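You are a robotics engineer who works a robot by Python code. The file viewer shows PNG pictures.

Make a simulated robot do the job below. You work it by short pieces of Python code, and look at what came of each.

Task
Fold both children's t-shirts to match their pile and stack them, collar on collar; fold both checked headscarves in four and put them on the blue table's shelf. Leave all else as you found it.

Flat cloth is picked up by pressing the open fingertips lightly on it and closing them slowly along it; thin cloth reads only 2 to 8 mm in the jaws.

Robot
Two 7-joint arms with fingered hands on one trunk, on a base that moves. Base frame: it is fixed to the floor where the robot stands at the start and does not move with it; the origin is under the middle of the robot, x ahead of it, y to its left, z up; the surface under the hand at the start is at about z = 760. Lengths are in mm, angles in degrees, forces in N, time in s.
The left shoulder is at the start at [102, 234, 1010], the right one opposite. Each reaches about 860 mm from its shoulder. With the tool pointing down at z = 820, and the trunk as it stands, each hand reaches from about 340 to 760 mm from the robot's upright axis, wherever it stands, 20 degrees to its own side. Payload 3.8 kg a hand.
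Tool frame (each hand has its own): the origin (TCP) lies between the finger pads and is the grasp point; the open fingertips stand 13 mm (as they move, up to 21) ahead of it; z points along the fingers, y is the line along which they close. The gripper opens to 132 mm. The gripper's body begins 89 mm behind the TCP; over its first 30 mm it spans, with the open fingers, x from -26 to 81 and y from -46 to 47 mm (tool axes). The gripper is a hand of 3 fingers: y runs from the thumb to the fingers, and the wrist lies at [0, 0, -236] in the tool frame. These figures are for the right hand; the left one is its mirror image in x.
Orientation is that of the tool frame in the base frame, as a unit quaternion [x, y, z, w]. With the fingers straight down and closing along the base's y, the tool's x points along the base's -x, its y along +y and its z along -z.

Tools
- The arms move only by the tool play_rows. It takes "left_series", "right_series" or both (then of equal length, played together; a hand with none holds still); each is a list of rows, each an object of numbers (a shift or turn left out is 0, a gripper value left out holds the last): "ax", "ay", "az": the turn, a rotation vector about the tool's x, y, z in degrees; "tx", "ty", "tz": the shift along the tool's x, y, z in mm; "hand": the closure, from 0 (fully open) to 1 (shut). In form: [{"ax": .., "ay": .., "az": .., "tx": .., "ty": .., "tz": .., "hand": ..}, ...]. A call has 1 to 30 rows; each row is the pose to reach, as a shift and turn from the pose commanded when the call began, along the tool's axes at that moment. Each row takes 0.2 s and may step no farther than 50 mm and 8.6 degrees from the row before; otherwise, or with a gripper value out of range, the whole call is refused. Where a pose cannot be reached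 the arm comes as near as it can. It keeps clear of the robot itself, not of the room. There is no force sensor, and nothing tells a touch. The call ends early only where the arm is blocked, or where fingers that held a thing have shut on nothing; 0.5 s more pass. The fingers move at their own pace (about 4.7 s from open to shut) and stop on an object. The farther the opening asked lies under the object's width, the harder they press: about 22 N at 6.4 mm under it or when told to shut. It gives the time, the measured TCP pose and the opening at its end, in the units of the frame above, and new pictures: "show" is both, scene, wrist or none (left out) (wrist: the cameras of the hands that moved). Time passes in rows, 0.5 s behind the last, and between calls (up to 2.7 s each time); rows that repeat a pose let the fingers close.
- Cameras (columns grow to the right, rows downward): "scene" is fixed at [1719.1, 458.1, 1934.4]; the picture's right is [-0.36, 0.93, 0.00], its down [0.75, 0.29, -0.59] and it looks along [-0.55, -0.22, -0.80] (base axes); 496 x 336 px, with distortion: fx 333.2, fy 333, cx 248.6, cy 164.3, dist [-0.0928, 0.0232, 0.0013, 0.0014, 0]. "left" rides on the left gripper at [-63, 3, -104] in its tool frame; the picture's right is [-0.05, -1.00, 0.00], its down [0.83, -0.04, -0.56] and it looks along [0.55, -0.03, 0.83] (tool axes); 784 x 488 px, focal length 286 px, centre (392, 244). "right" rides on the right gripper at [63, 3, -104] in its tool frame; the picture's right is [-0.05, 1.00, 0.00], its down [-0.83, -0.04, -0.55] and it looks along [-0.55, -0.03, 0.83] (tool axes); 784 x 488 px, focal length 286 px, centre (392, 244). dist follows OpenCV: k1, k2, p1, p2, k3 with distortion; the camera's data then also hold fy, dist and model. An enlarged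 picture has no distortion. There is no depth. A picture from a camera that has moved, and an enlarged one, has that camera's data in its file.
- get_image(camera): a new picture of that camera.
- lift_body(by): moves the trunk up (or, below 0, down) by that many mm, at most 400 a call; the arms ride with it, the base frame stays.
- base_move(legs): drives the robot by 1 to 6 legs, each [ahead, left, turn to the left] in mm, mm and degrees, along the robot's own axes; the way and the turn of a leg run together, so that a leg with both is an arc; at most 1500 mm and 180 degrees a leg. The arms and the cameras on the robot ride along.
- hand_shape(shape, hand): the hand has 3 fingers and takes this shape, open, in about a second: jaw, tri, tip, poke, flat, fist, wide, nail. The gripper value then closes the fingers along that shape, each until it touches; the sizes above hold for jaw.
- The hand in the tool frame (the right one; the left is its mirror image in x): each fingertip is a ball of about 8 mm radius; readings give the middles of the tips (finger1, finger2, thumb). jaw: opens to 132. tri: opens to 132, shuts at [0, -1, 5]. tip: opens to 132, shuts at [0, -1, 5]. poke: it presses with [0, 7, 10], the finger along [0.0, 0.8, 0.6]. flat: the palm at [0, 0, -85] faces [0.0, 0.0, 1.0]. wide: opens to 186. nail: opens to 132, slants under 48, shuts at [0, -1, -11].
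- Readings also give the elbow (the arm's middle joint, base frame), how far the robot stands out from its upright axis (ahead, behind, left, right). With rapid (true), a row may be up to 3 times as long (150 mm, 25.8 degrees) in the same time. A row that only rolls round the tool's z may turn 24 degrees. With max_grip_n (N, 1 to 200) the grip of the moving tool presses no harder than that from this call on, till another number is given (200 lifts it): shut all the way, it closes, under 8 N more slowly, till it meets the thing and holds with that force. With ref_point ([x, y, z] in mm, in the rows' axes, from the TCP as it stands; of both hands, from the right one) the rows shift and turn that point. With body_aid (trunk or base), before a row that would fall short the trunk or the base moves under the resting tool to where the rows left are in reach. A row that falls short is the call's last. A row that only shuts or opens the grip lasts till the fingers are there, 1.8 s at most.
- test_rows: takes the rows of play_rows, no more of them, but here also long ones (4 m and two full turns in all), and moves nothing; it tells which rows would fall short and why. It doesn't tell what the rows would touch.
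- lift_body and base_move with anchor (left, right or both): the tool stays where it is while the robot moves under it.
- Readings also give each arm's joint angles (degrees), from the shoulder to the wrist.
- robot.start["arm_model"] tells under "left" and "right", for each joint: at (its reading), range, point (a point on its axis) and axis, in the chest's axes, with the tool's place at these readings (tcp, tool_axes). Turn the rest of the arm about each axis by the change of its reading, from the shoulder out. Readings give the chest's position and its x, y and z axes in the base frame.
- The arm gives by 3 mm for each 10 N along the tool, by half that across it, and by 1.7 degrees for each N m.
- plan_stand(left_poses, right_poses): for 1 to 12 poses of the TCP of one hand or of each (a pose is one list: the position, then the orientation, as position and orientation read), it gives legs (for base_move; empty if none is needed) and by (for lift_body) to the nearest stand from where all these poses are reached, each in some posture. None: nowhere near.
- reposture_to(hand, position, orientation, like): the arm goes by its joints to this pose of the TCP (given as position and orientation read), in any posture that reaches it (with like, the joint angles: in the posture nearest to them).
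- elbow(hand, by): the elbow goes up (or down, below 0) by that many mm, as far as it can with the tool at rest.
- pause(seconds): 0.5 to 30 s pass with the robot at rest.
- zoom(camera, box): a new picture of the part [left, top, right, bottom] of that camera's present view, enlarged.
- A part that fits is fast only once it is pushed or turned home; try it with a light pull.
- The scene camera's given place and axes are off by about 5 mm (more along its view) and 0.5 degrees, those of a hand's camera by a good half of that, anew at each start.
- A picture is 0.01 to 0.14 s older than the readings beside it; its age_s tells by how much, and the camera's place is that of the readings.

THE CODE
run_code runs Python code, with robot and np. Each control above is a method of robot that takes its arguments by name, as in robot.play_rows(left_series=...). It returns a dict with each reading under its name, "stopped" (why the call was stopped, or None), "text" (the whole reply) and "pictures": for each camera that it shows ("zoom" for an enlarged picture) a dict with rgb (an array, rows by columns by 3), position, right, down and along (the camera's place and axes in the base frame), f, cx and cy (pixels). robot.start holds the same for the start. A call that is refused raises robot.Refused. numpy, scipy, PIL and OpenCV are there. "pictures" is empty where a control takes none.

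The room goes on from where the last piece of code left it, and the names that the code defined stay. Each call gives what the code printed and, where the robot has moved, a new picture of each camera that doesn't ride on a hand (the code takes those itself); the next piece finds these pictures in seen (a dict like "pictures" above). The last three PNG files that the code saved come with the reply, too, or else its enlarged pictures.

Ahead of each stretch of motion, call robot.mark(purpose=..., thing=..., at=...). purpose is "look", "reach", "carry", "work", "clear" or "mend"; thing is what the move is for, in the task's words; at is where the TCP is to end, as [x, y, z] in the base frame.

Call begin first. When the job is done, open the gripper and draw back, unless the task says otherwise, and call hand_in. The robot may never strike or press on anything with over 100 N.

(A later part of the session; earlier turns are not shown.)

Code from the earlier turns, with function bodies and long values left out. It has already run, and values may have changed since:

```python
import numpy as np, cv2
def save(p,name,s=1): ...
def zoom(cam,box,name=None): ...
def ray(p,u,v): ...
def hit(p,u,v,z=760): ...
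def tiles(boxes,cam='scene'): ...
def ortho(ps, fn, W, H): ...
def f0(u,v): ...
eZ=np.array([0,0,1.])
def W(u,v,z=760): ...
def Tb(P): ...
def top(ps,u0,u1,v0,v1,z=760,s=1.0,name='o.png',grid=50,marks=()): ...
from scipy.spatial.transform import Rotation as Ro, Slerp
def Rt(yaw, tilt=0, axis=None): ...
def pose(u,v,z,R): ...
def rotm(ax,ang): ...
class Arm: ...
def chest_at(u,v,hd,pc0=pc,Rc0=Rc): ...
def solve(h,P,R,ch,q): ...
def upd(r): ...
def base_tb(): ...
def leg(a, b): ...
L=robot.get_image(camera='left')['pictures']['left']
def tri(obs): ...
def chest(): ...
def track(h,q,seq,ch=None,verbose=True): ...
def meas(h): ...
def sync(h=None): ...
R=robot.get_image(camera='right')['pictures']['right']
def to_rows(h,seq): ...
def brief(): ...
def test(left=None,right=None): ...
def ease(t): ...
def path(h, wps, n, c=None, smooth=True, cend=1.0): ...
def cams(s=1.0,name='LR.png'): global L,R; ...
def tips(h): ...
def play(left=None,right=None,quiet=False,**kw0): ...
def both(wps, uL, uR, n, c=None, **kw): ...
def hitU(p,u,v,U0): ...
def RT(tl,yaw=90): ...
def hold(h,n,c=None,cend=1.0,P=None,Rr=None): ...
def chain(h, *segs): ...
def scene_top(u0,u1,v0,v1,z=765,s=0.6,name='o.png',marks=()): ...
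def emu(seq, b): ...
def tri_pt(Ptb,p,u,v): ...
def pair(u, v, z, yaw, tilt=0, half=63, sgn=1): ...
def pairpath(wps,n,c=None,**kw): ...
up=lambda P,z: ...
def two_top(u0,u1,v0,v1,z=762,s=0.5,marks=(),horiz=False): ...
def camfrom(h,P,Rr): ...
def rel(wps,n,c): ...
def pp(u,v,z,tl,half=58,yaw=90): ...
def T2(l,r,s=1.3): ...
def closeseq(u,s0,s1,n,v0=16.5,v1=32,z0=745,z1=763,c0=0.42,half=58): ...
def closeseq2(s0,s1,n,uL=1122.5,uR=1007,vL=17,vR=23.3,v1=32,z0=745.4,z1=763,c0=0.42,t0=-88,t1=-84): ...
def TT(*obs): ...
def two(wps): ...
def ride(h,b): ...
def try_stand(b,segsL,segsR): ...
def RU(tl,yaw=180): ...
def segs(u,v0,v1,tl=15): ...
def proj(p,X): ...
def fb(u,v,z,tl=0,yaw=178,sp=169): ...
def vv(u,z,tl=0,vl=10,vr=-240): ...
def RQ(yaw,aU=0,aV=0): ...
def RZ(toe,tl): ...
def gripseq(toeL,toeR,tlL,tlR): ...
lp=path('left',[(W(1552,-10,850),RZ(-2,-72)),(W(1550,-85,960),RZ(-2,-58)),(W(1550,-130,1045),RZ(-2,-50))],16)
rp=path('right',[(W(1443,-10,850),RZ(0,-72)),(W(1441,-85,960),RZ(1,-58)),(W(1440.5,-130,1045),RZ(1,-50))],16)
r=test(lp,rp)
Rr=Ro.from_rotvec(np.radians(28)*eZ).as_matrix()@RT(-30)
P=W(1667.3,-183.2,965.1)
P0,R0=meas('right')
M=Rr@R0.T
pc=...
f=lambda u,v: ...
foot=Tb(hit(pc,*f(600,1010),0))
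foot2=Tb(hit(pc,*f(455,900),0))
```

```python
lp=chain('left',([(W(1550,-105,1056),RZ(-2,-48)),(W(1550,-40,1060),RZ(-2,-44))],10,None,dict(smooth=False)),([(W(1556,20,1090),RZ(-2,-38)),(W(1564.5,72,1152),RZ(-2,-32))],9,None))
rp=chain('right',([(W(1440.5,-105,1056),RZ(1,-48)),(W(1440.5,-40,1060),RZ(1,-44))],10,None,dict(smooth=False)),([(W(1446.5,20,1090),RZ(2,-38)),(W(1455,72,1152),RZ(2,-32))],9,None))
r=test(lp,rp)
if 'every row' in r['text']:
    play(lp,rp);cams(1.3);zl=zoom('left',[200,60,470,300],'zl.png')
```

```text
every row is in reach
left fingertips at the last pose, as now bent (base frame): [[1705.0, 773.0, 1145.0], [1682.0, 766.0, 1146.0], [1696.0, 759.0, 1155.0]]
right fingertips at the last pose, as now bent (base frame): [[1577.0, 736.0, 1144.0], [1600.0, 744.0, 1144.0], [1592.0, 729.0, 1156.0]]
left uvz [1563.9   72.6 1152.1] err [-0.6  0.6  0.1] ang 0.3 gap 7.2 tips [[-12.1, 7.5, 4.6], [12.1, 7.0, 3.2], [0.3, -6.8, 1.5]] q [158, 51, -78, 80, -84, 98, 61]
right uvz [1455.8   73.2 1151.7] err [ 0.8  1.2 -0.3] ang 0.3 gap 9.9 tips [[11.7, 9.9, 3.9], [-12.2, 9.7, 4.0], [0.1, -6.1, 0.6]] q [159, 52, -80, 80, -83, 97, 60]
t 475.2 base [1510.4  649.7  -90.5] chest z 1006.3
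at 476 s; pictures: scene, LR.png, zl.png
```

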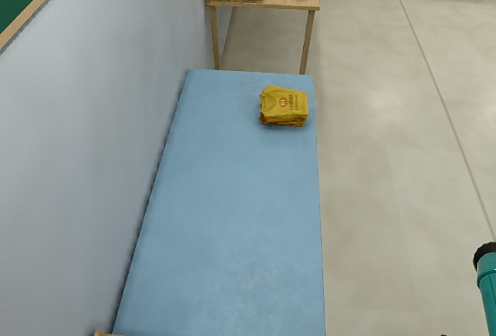

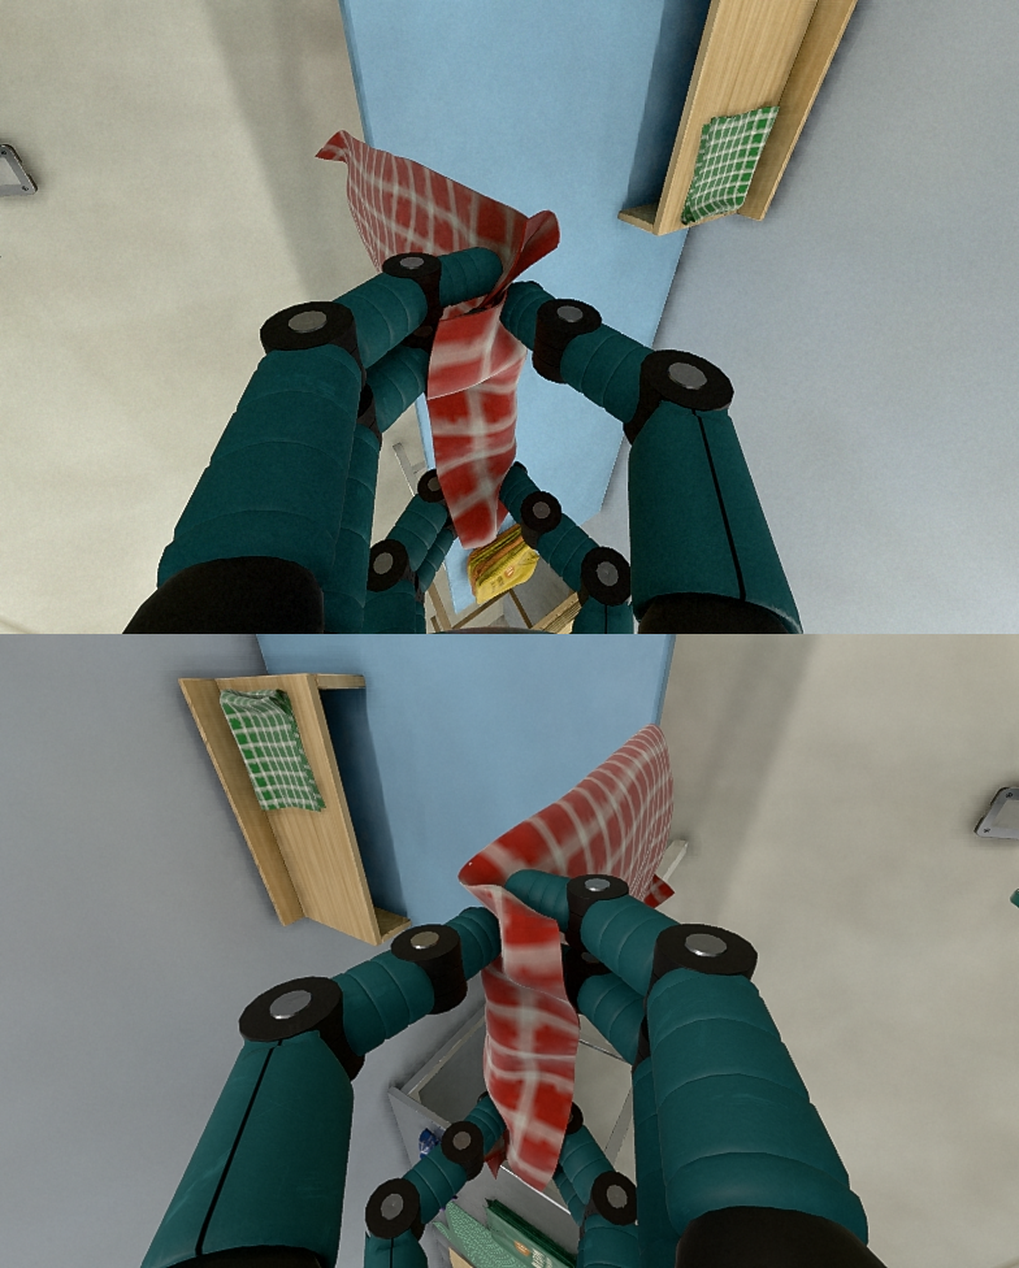

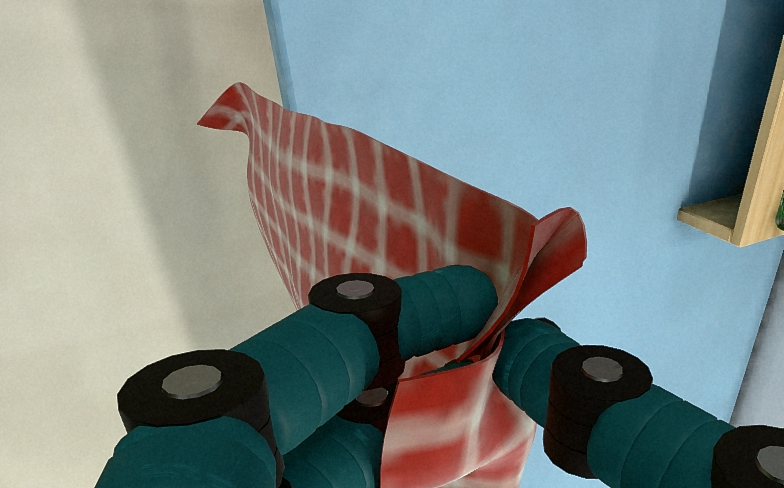

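```python
robot.mark(purpose='carry',thing='red checked headscarf',at=W(1762,-383,1152).tolist())
r=upd(robot.base_move(legs=[leg(base_tb(),(1708,193,-90))]));sync()
print(r['stopped'],{k:v for k,v in r.items() if k not in robot.start and 'allow' not in k})
brief();cams(1.3);two_top(1500,1860,-720,-330,z=850,s=0.7,horiz=True)
```

```text
stopped in leg 1: the robot was blocked (the scanner: something stands in the base's way); the commanded pose is now the measured one {'stopped in leg 1': "the robot was blocked (the scanner: something stands in the base's way); the commanded pose is now the measured one"}
left uvz [1739.6 -318.  1152.1] err [0. 0. 0.] ang 0.0 gap 7.2 tips [[-12.1, 7.5, 4.6], [12.1, 7.0, 3.2], [0.3, -6.8, 1.5]] q [158, 51, -78, 80, -84, 98, 61]
right uvz [1631.9 -318.8 1152.1] err [0. 0. 0.] ang 0.0 gap 9.9 tips [[11.7, 9.9, 3.9], [-12.2, 9.7, 4.0], [0.1, -6.1, 0.6]] q [159, 52, -80, 80, -83, 97, 60]
t 483.3 base [1684.4  259.6  -90.1] chest z 1006.4
at 483 s; pictures: scene, LR.png, o.png
```

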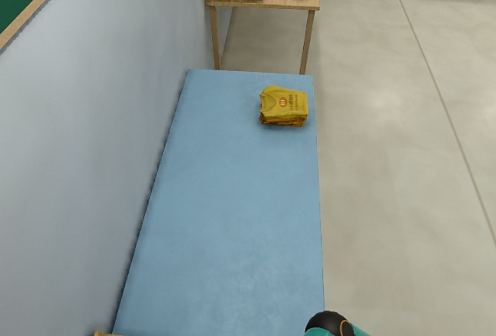

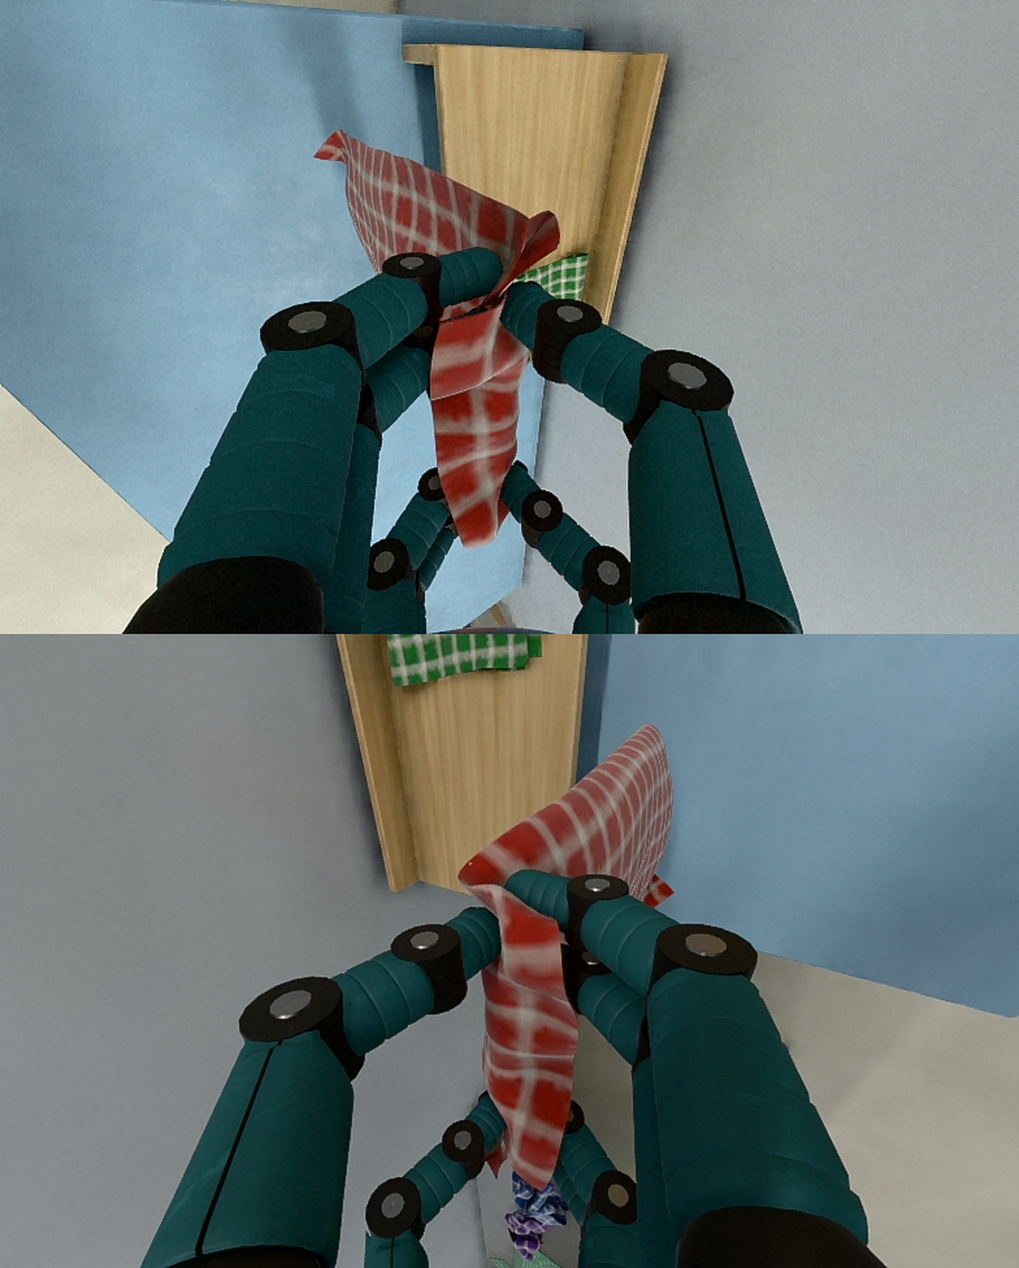

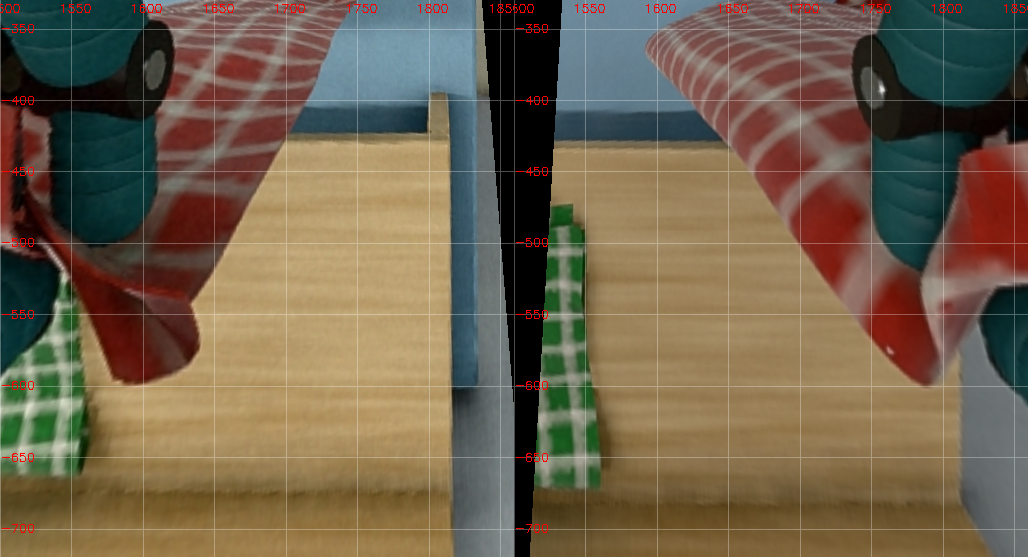

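```python
def pr(u,v,z,tl,half=54.5,toe=2): return (W(u+half,v,z),RZ(-toe,tl)),(W(u-half,v,z),RZ(toe,tl))
def pw(wps,n,c=None,**kw):
    ps=[pr(*w) for w in wps];return path('left',[p_[0] for p_ in ps],n,c=c,**kw),path('right',[p_[1] for p_ in ps],n,c=c,**kw)
for tl in (-52,-58,-64):
    w=[(1695,-385,1115,-38),(1698,-450,1105,-44),(1700,-550,1085,tl+4),(1696,-595,1028,tl),(1692,-612,975,tl),(1690,-590,945,tl+2),(1688,-555,920,-50),(1686,-520,884,-45)]
    lp,rp=pw(w,30)
    r=robot.test_rows(left_series=to_rows('left',lp),right_series=to_rows('right',rp));print(tl,r['text'].split('left fingertips')[0][:400])
```

```text
-52 every row is in reach

-58 every row is in reach

-64 every row is in reach
at 483 s; pictures: scene
```

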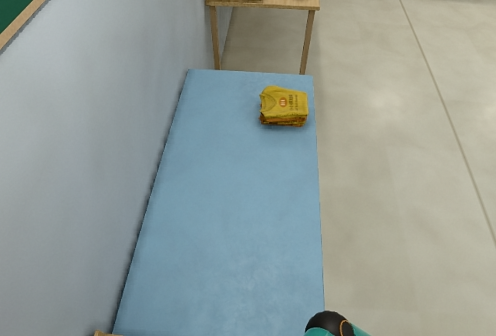

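```python
robot.mark(purpose='work',thing='red checked headscarf (second fold, laid on the shelf)',at=W(1755,-545,1085).tolist())
lp,rp=pw([(1695,-380,1117,-36),(1698,-450,1105,-42),(1700,-545,1085,-48)],16)
r=test(lp,rp)
if 'every row' in r['text']:
    play(lp,rp);cams(1.3);two_top(1520,1840,-720,-400,z=852,s=0.62,horiz=True)
```

```text
every row is in reach
left fingertips at the last pose, as now bent (base frame): [[2065.0, 234.0, 1077.0], [2042.0, 228.0, 1078.0], [2056.0, 223.0, 1090.0]]
right fingertips at the last pose, as now bent (base frame): [[1937.0, 197.0, 1075.0], [1960.0, 205.0, 1075.0], [1951.0, 193.0, 1090.0]]
left uvz [1754.1 -545.2 1085.4] err [-0.4 -0.2  0.4] ang 0.3 gap 7.2 tips [[-12.1, 7.5, 4.6], [12.1, 7.0, 3.2], [-0.2, -6.3, 1.8]] q [144, 37, -82, 45, -103, 69, 40]
right uvz [1645.3 -545.  1084.2] err [-0.2  0.  -0.8] ang 0.3 gap 9.9 tips [[11.7, 9.9, 3.9], [-12.2, 9.7, 4.0], [-0.2, -6.3, 0.8]] q [145, 32, -84, 39, -101, 68, 39]
t 487.0 base [1684.4  259.6  -90.1] chest z 1006.4
at 488 s; pictures: scene, LR.png, o.png
```

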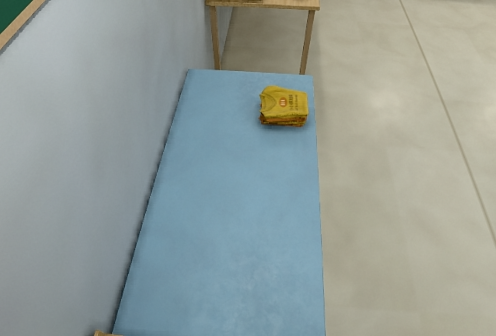

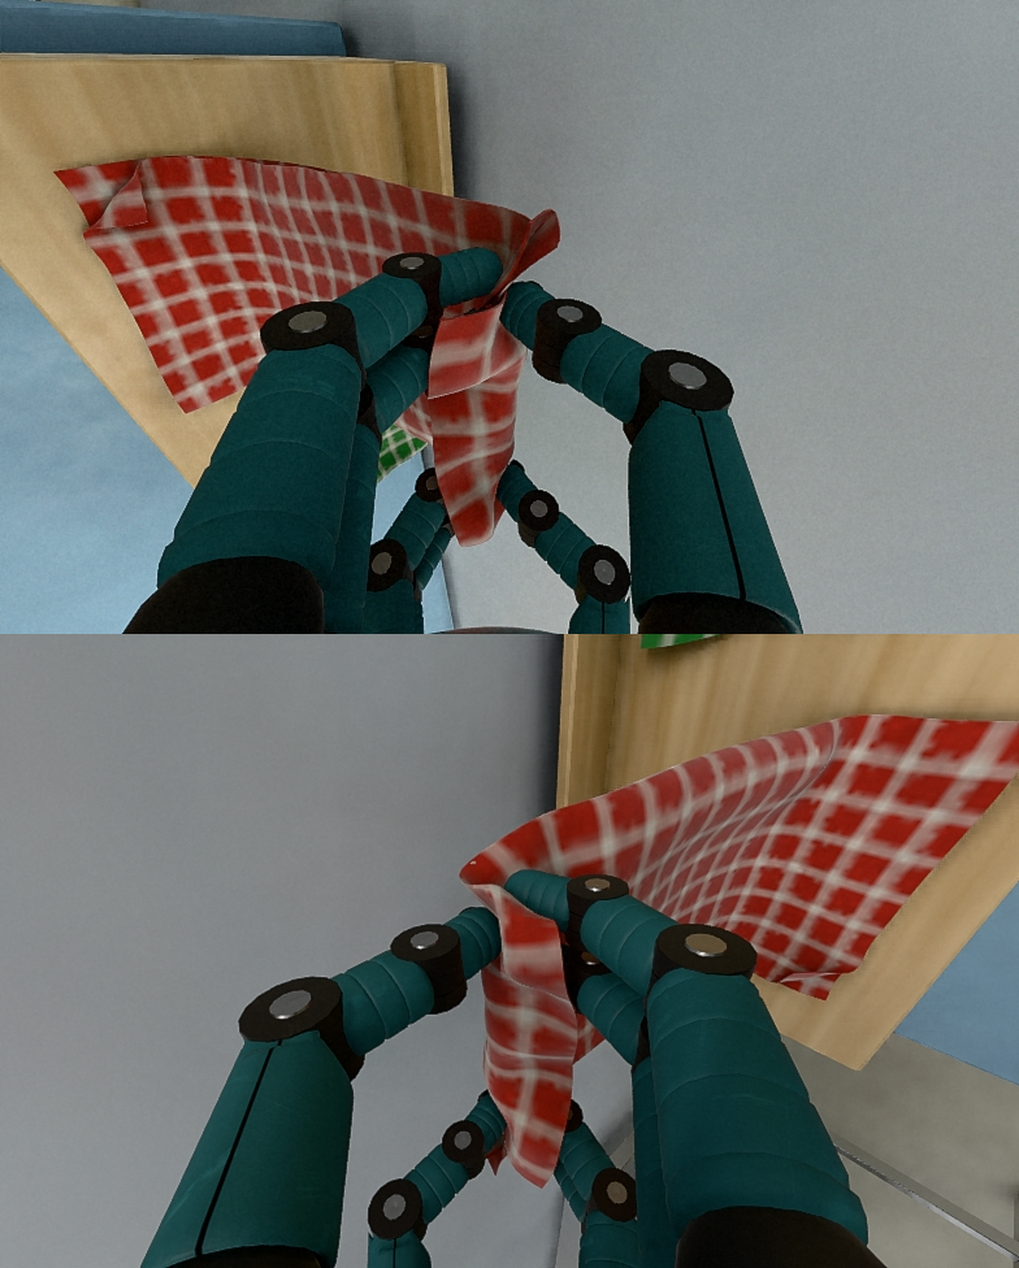

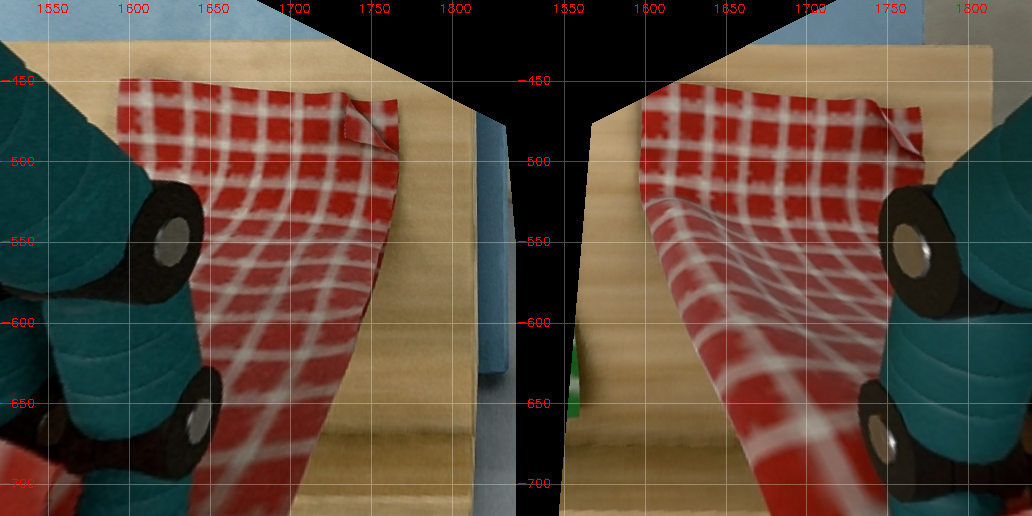

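```python
print('dog-ear tip',T2((148,224),(775,984)))
lp,rp=pw([(1698,-580,1068,-52),(1692,-603,1015,-54),(1686,-604,965,-52),(1680,-582,925,-47),(1674,-552,888,-42)],21)
r=test(lp,rp)
if 'every row' in r['text']:
    play(lp,rp);cams(1.3);two_top(1520,1840,-720,-400,z=853,s=0.62,horiz=True)
```

```text
dog-ear tip (array([1744.5, -487.7,  896.3]), [5.4, 5.4])
every row is in reach
left fingertips at the last pose, as now bent (base frame): [[2042.0, 220.0, 880.0], [2019.0, 214.0, 882.0], [2033.0, 209.0, 892.0]]
right fingertips at the last pose, as now bent (base frame): [[1914.0, 184.0, 878.0], [1937.0, 191.0, 878.0], [1928.0, 178.0, 891.0]]
left uvz [1728.3 -552.3  887.7] err [-0.2 -0.3 -0.3] ang 0.3 gap 6.8 tips [[-12.1, 7.5, 4.6], [12.1, 7.0, 3.2], [-0.2, -6.3, 1.8]] q [128, 34, -87, 51, -109, 58, 52]
right uvz [1619.2 -552.   887.3] err [-0.3  0.  -0.7] ang 0.3 gap 9.9 tips [[11.7, 9.9, 3.9], [-12.2, 9.7, 4.0], [-0.2, -6.3, 0.8]] q [129, 38, -91, 55, -106, 57, 52]
t 492.7 base [1684.4  259.6  -90.1] chest z 1012.5
at 493 s; pictures: scene, LR.png, o.png
```

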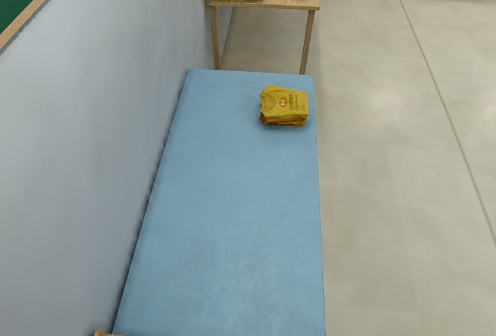

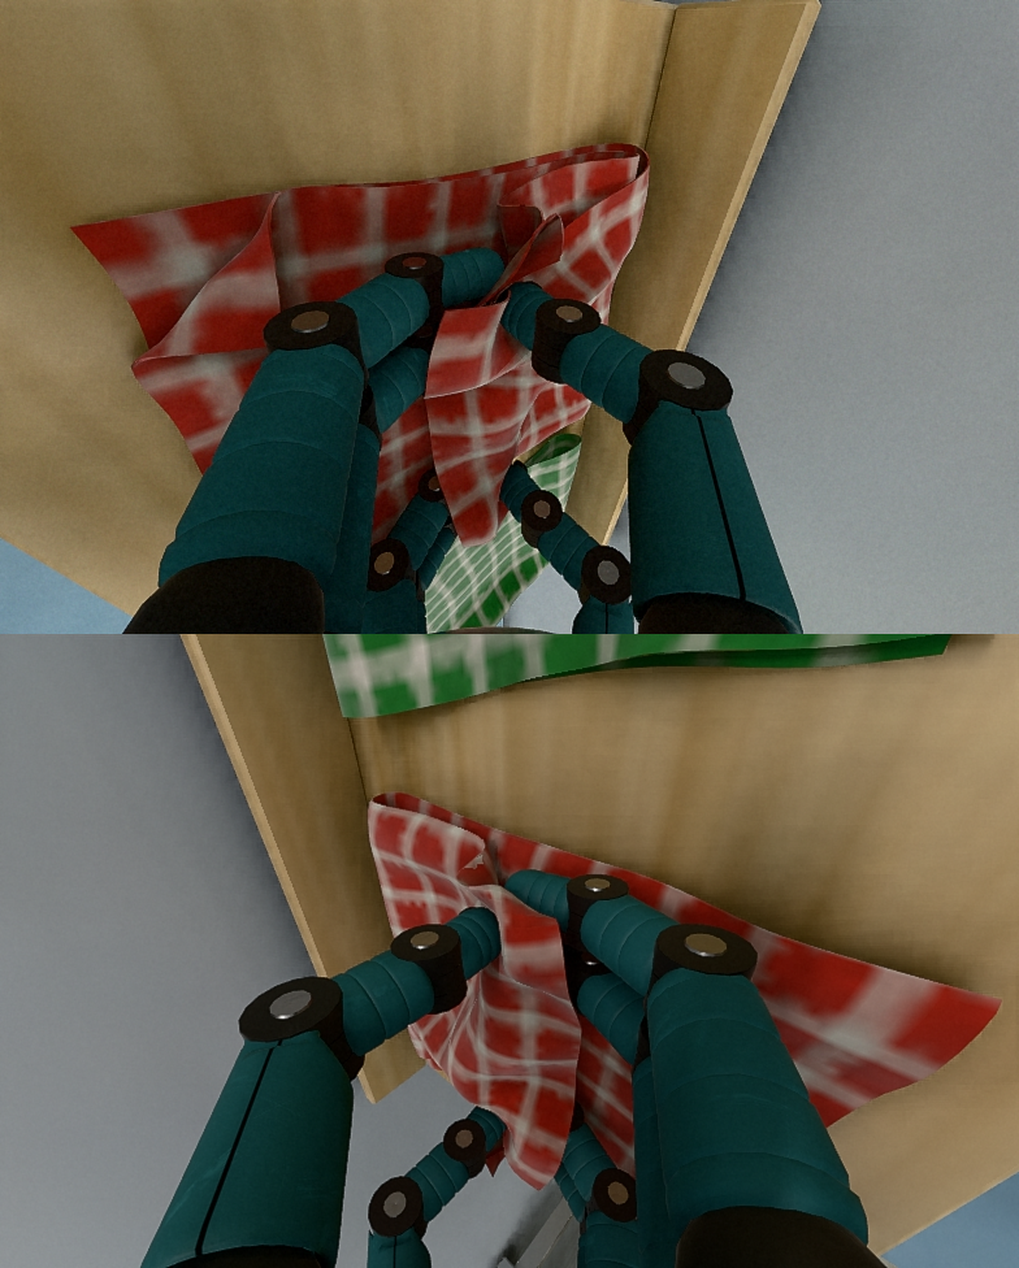

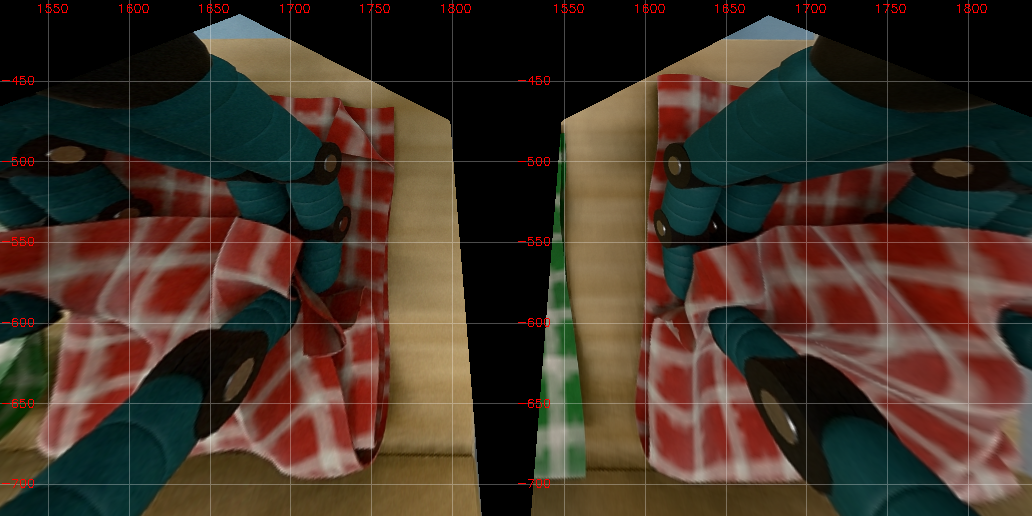

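```python
P0,R0=meas('right')
for uv,x in (((597,884),21),((706,944),22)):
    d=R0.T@ray(R,uv[0]/1.3,(uv[1]-634.4)/1.3);o=R0.T@(R['position']-P0);t=(x-o[0])/d[0];q=o+t*d;print(q,Tb(P0+R0@q))
print('loop open',T2((648,158),(413,1045)),'loop fold',T2((588,412),(372,800)))
print('stub',T2((427,398),(543,1188)),T2((462,544),(558,925)),T2((545,211),(496,1176)))
print('lower',Tb(hit(L,71/1.3,228/1.3,852)),Tb(hit(R,1002/1.3,(1001-634.4)/1.3,853)))
```

```text
[21.  25.5 -8.2] [1597.2 -528.4  876.4]
[ 22.   40.3 -41.3] [1595.  -495.3  891.1]
loop open (array([1756.8, -652.8,  875.7]), [3.6, 3.6]) loop fold (array([1591.7, -643.5,  874.6]), [0.2, 0.2])
stub (array([1719.5, -517. ,  901.7]), [4.3, 4.3]) (array([1603.1, -526.8,  891.4]), [2.7, 2.7]) (array([1761.5, -552.4,  900.8]), [0.1, 0.1])
lower [1763.4 -465.9  852. ] [1607.3 -446.6  853. ]
at 493 s; pictures: none, as the robot has not moved
```

```python
lp=path('left',[(W(1730,-538,880),RZ(-2,-42)),(W(1737,-502,880),RZ(-4,-42))],9)
rp=path('right',[(W(1621,-534,881),RZ(2,-42)),(W(1627,-491,881),RZ(0,-42))],9)
r=test(lp,rp)
if 'every row' in r['text']:
    play(lp,rp);cams(1.3);two_top(1520,1840,-720,-400,z=855,s=0.62,horiz=True)
```

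```text
every row is in reach
left fingertips at the last pose, as now bent (base frame): [[2036.0, 270.0, 872.0], [2013.0, 265.0, 874.0], [2027.0, 259.0, 884.0]]
right fingertips at the last pose, as now bent (base frame): [[1904.0, 245.0, 871.0], [1927.0, 252.0, 871.0], [1918.0, 239.0, 884.0]]
left uvz [1736.3 -501.2  880.8] err [-0.7  0.8  0.8] ang 0.3 gap 6.8 tips [[-12.1, 7.5, 4.6], [12.1, 7.0, 3.2], [-0.2, -6.3, 1.8]] q [128, 44, -88, 73, -114, 61, 64]
right uvz [1627.2 -490.9  880.6] err [ 0.2  0.1 -0.4] ang 0.2 gap 9.9 tips [[11.7, 9.9, 3.9], [-12.2, 9.7, 4.0], [-0.2, -6.3, 0.8]] q [131, 45, -93, 77, -114, 62, 71]
t 494.9 base [1684.4  259.6  -90.1] chest z 1012.5
at 495 s; pictures: scene, LR.png, o.png
```

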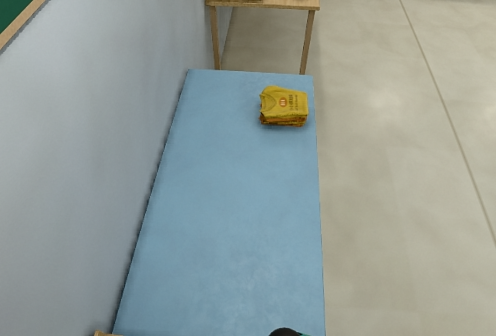

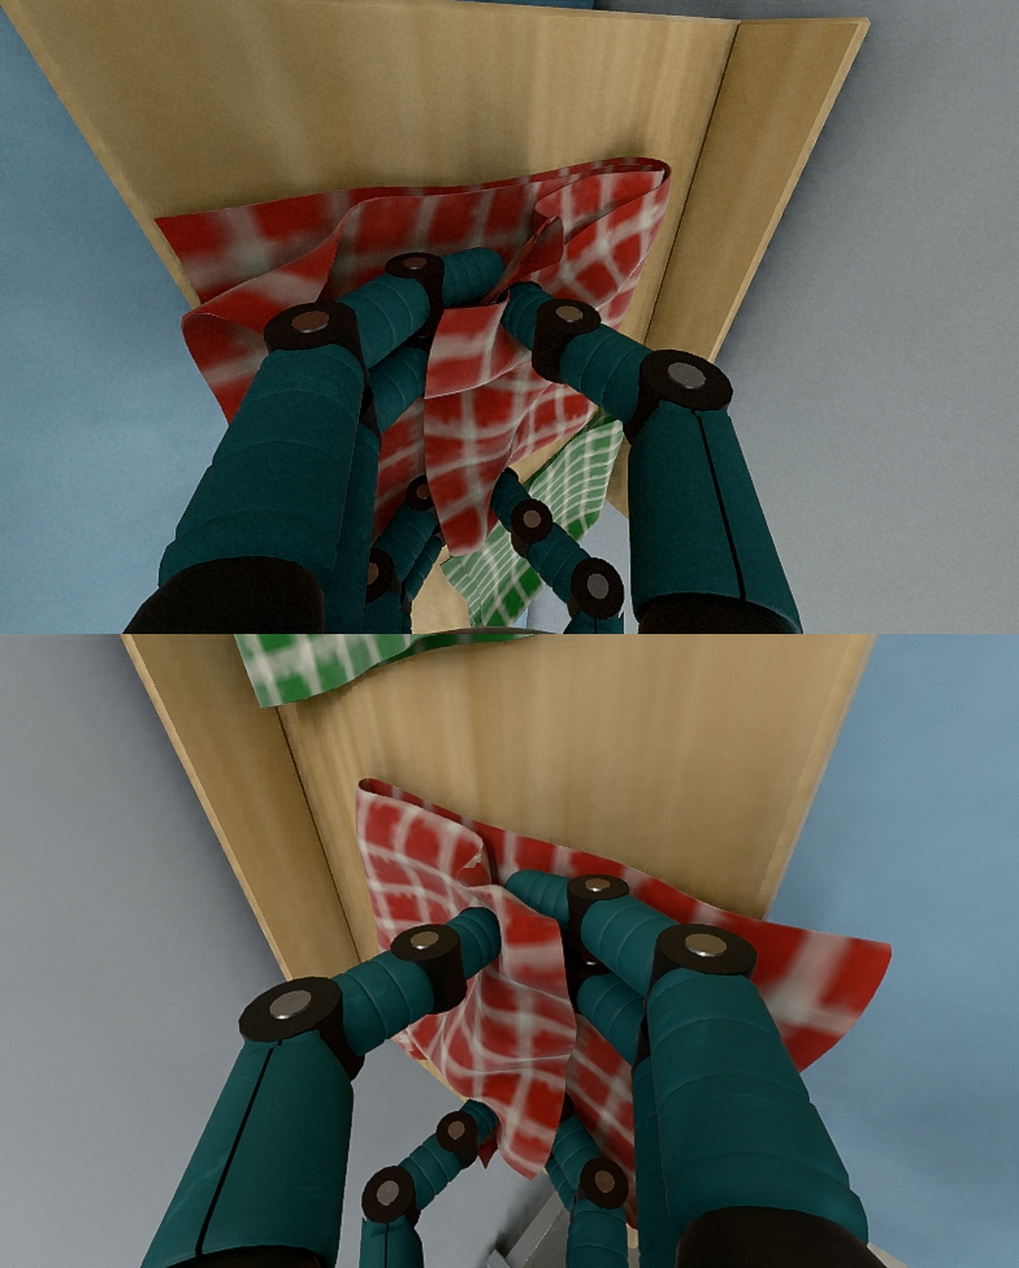

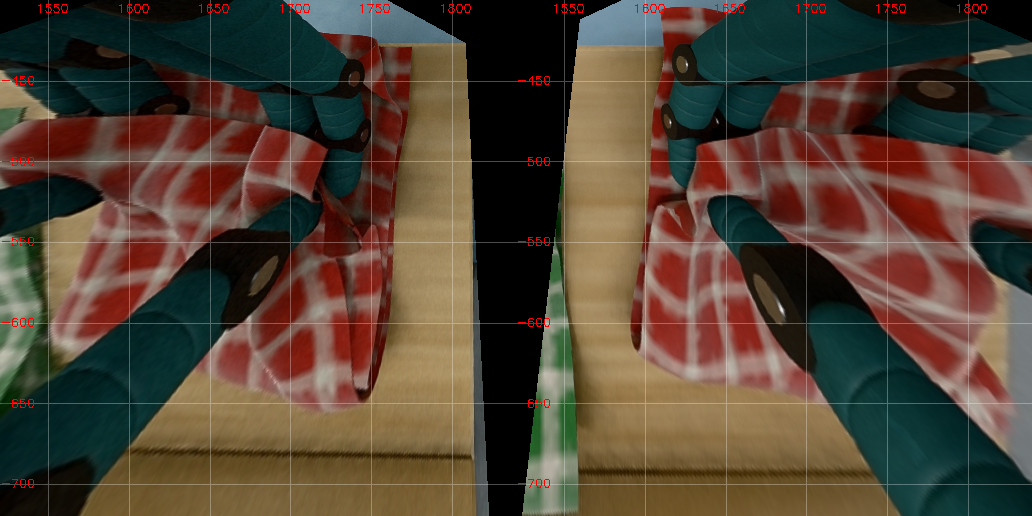

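```python
robot.mark(purpose='mend',thing='red checked headscarf (slid forward; lay the second fold again)',at=W(1750,-560,1083).tolist())
lp,rp=pw([(1684,-525,935,-44),(1690,-555,1010,-48),(1698,-562,1083,-50)],14)
r=test(lp,rp)
if 'every row' in r['text']:
    play(lp,rp);cams(1.3);two_top(1520,1840,-720,-400,z=852,s=0.62,horiz=True)
```

```text
every row is in reach
left fingertips at the last pose, as now bent (base frame): [[2068.0, 216.0, 1075.0], [2045.0, 210.0, 1076.0], [2058.0, 207.0, 1088.0]]
right fingertips at the last pose, as now bent (base frame): [[1940.0, 180.0, 1073.0], [1963.0, 187.0, 1073.0], [1954.0, 176.0, 1087.0]]
left uvz [1751.8 -561.8 1083.8] err [-0.7  0.2  0.8] ang 0.3 gap 6.8 tips [[-12.1, 7.5, 4.6], [12.1, 7.0, 3.2], [-0.2, -6.3, 1.8]] q [142, 35, -81, 40, -105, 66, 38]
right uvz [1643.5 -561.3 1082.2] err [ 0.   0.7 -0.8] ang 0.3 gap 9.9 tips [[11.7, 9.9, 3.9], [-12.2, 9.7, 4.0], [-0.2, -6.3, 0.8]] q [143, 31, -84, 36, -103, 65, 38]
t 498.1 base [1684.4  259.6  -90.1] chest z 1012.5
at 499 s; pictures: scene, LR.png, o.png
```

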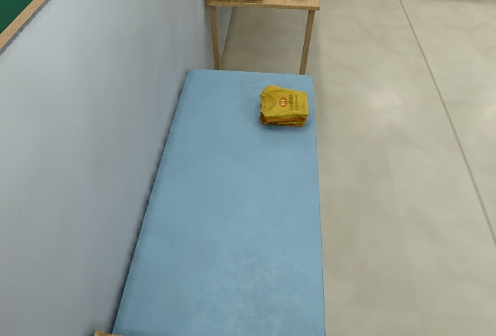

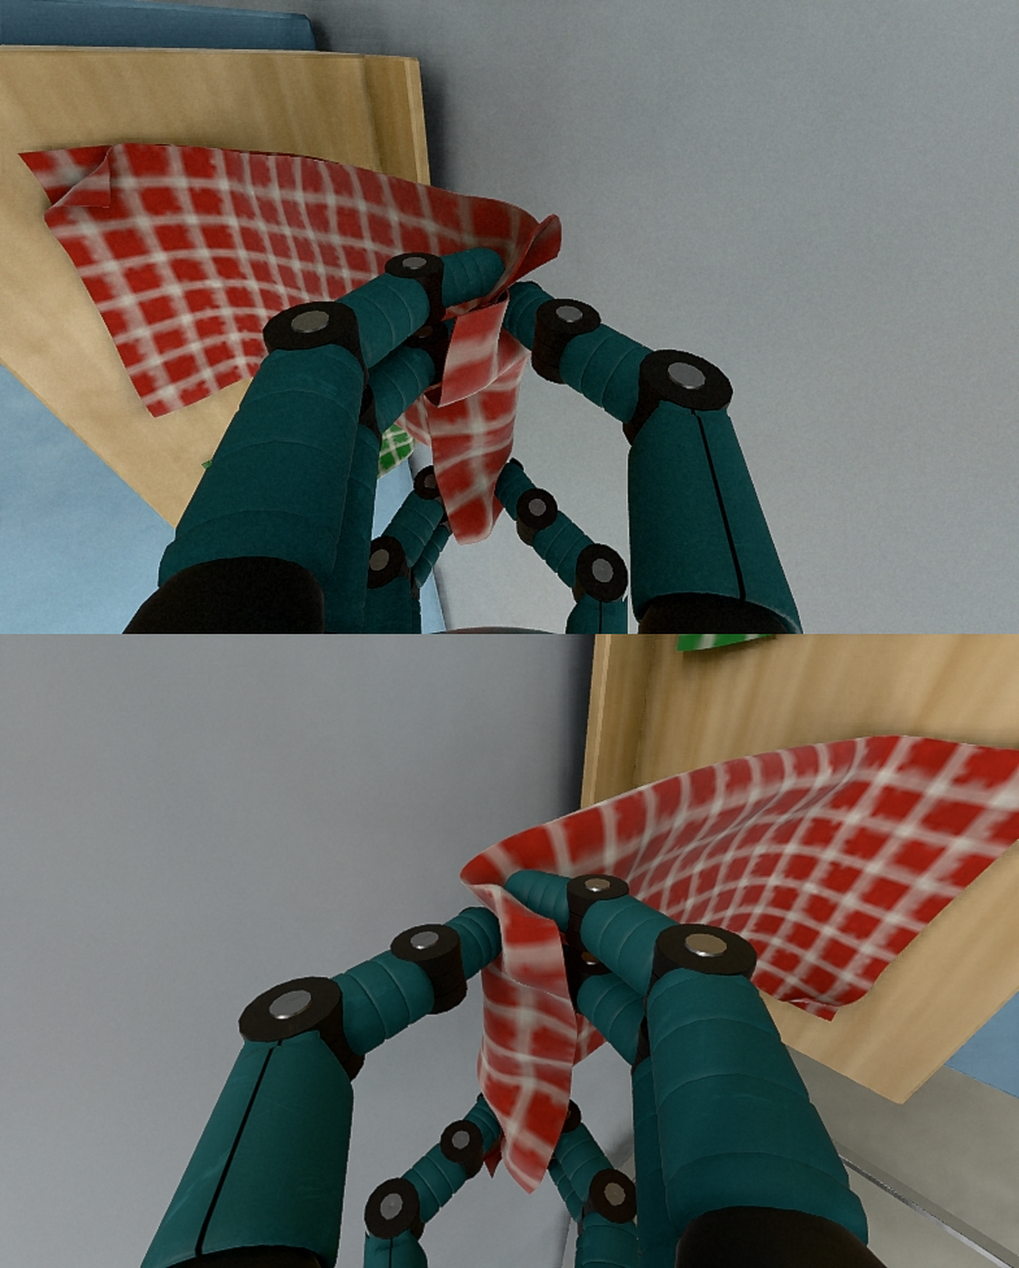

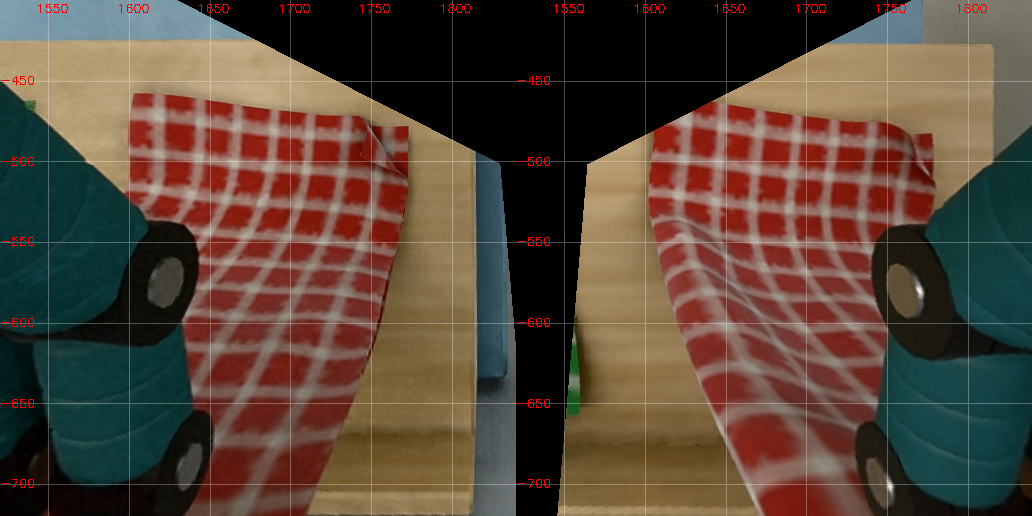

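```python
def pr2(u,v,z,tl,yw=-7,half=54.5,toe=2):
    d=np.array([np.cos(np.radians(yw)),np.sin(np.radians(yw))])*half
    return (W(u+d[0],v+d[1],z),RZ(yw*0.6-toe,tl)),(W(u-d[0],v-d[1],z),RZ(yw*0.6+toe,tl))
def pw2(wps,n,c=None,**kw):
    ps=[pr2(*w) for w in wps];return path('left',[p_[0] for p_ in ps],n,c=c,**kw),path('right',[p_[1] for p_ in ps],n,c=c,**kw)
lp,rp=pw2([(1686,-585,1040,-52,-4),(1676,-592,997,-52,-7),(1674,-565,970,-49,-7)],13)
r=test(lp,rp)
if 'every row' in r['text']:
    play(lp,rp);cams(1.3);two_top(1520,1840,-720,-400,z=852,s=0.62,horiz=True)
```

```text
every row is in reach
left fingertips at the last pose, as now bent (base frame): [[2048.0, 199.0, 962.0], [2024.0, 195.0, 963.0], [2037.0, 190.0, 974.0]]
right fingertips at the last pose, as now bent (base frame): [[1917.0, 177.0, 960.0], [1940.0, 183.0, 960.0], [1930.0, 173.0, 974.0]]
left uvz [1728.2 -571.5  970.3] err [0.1 0.1 0.3] ang 0.5 gap 6.8 tips [[-12.1, 7.5, 4.6], [12.1, 7.0, 3.2], [-0.2, -6.3, 1.8]] q [132, 36, -83, 49, -110, 57, 45]
right uvz [1619.4 -558.2  969.7] err [-0.5  0.2 -0.3] ang 0.3 gap 9.9 tips [[11.7, 9.9, 3.9], [-12.2, 9.7, 4.0], [-0.2, -6.3, 0.8]] q [136, 38, -92, 56, -110, 60, 59]
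t 501.5 base [1684.4  259.6  -90.1] chest z 1012.0
at 502 s; pictures: scene, LR.png, o.png
```

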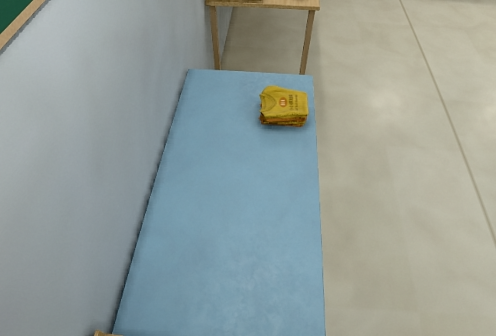

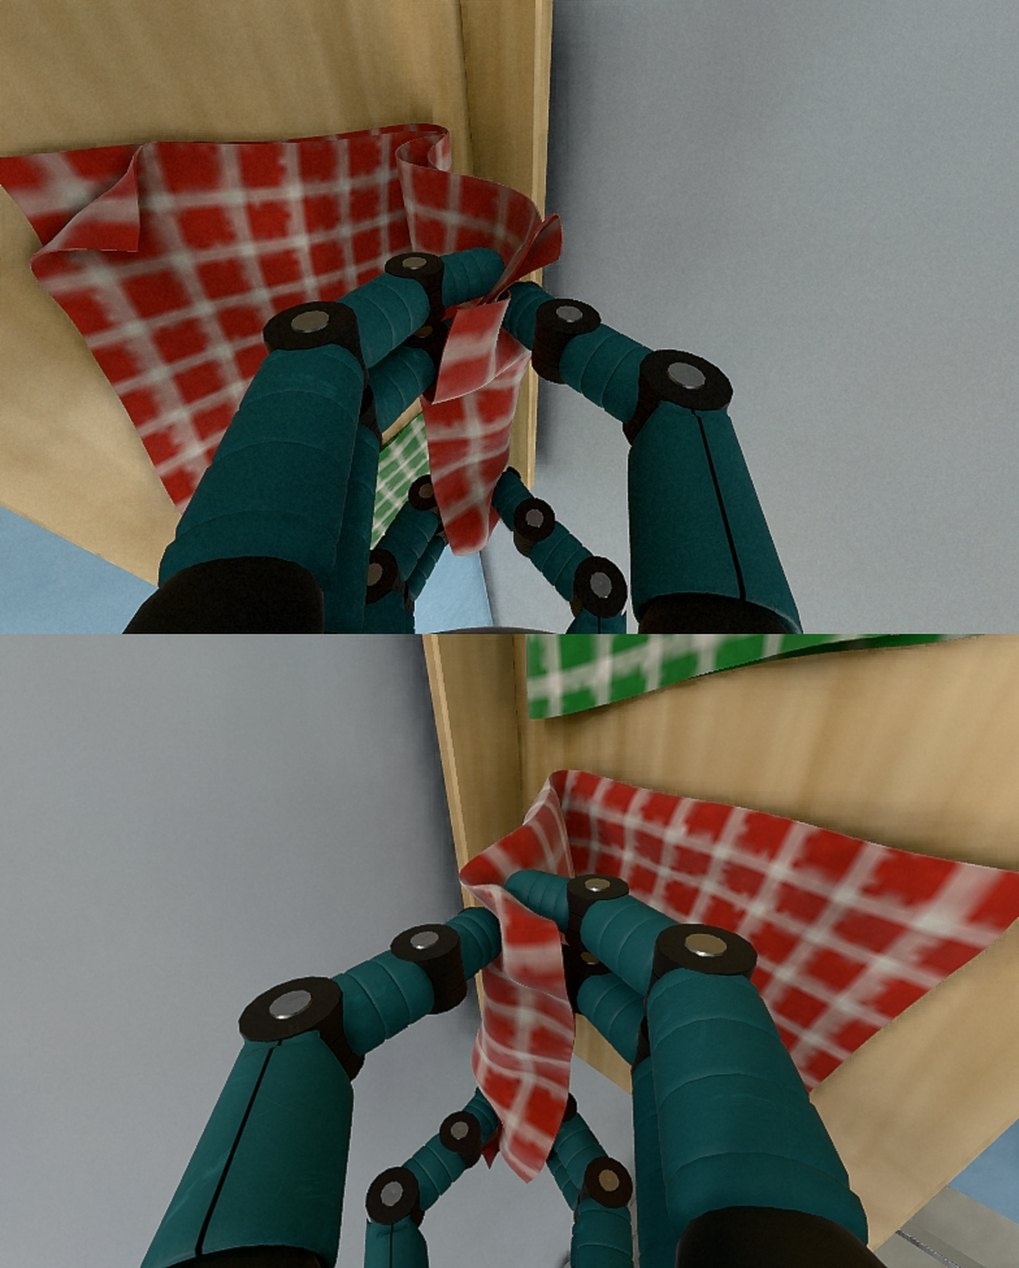

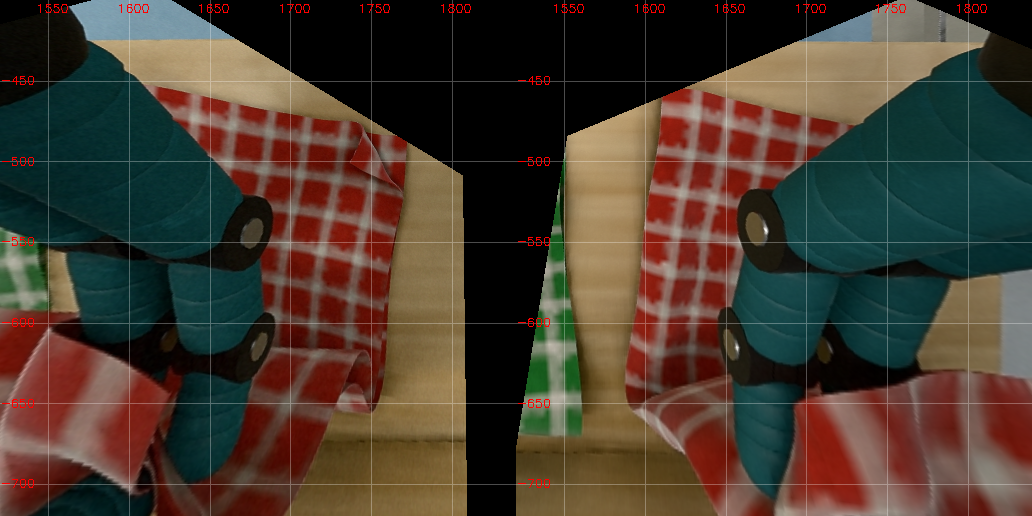

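```python
robot.mark(purpose='work',thing='red checked headscarf (second fold, laid on the shelf)',at=W(1730,-512,885).tolist())
lp,rp=pw2([(1674,-537,946,-47,-8),(1675,-517,918,-45,-9),(1676,-508,899,-43,-9)],9)
r=test(lp,rp)
if 'every row' in r['text']:
    play(lp,rp);cams(1.3);two_top(1520,1840,-720,-400,z=853,s=0.62,horiz=True)
```

```text
every row is in reach
left fingertips at the last pose, as now bent (base frame): [[2034.0, 253.0, 891.0], [2010.0, 249.0, 892.0], [2023.0, 243.0, 903.0]]
right fingertips at the last pose, as now bent (base frame): [[1901.0, 236.0, 889.0], [1925.0, 241.0, 889.0], [1915.0, 229.0, 903.0]]
left uvz [1729.9 -516.6  899.3] err [ 0.1 -0.1  0.3] ang 0.5 gap 6.8 tips [[-12.1, 7.5, 4.6], [12.1, 7.0, 3.2], [-0.2, -6.3, 1.8]] q [129, 43, -87, 69, -112, 59, 57]
right uvz [1622.4 -498.9  899.1] err [0.2 0.5 0.1] ang 0.3 gap 9.9 tips [[11.7, 9.9, 3.9], [-12.2, 9.7, 4.0], [-0.2, -6.3, 0.8]] q [133, 44, -94, 74, -113, 64, 72]
t 503.9 base [1684.4  259.6  -90.1] chest z 1011.6
at 504 s; pictures: scene, LR.png, o.png
```

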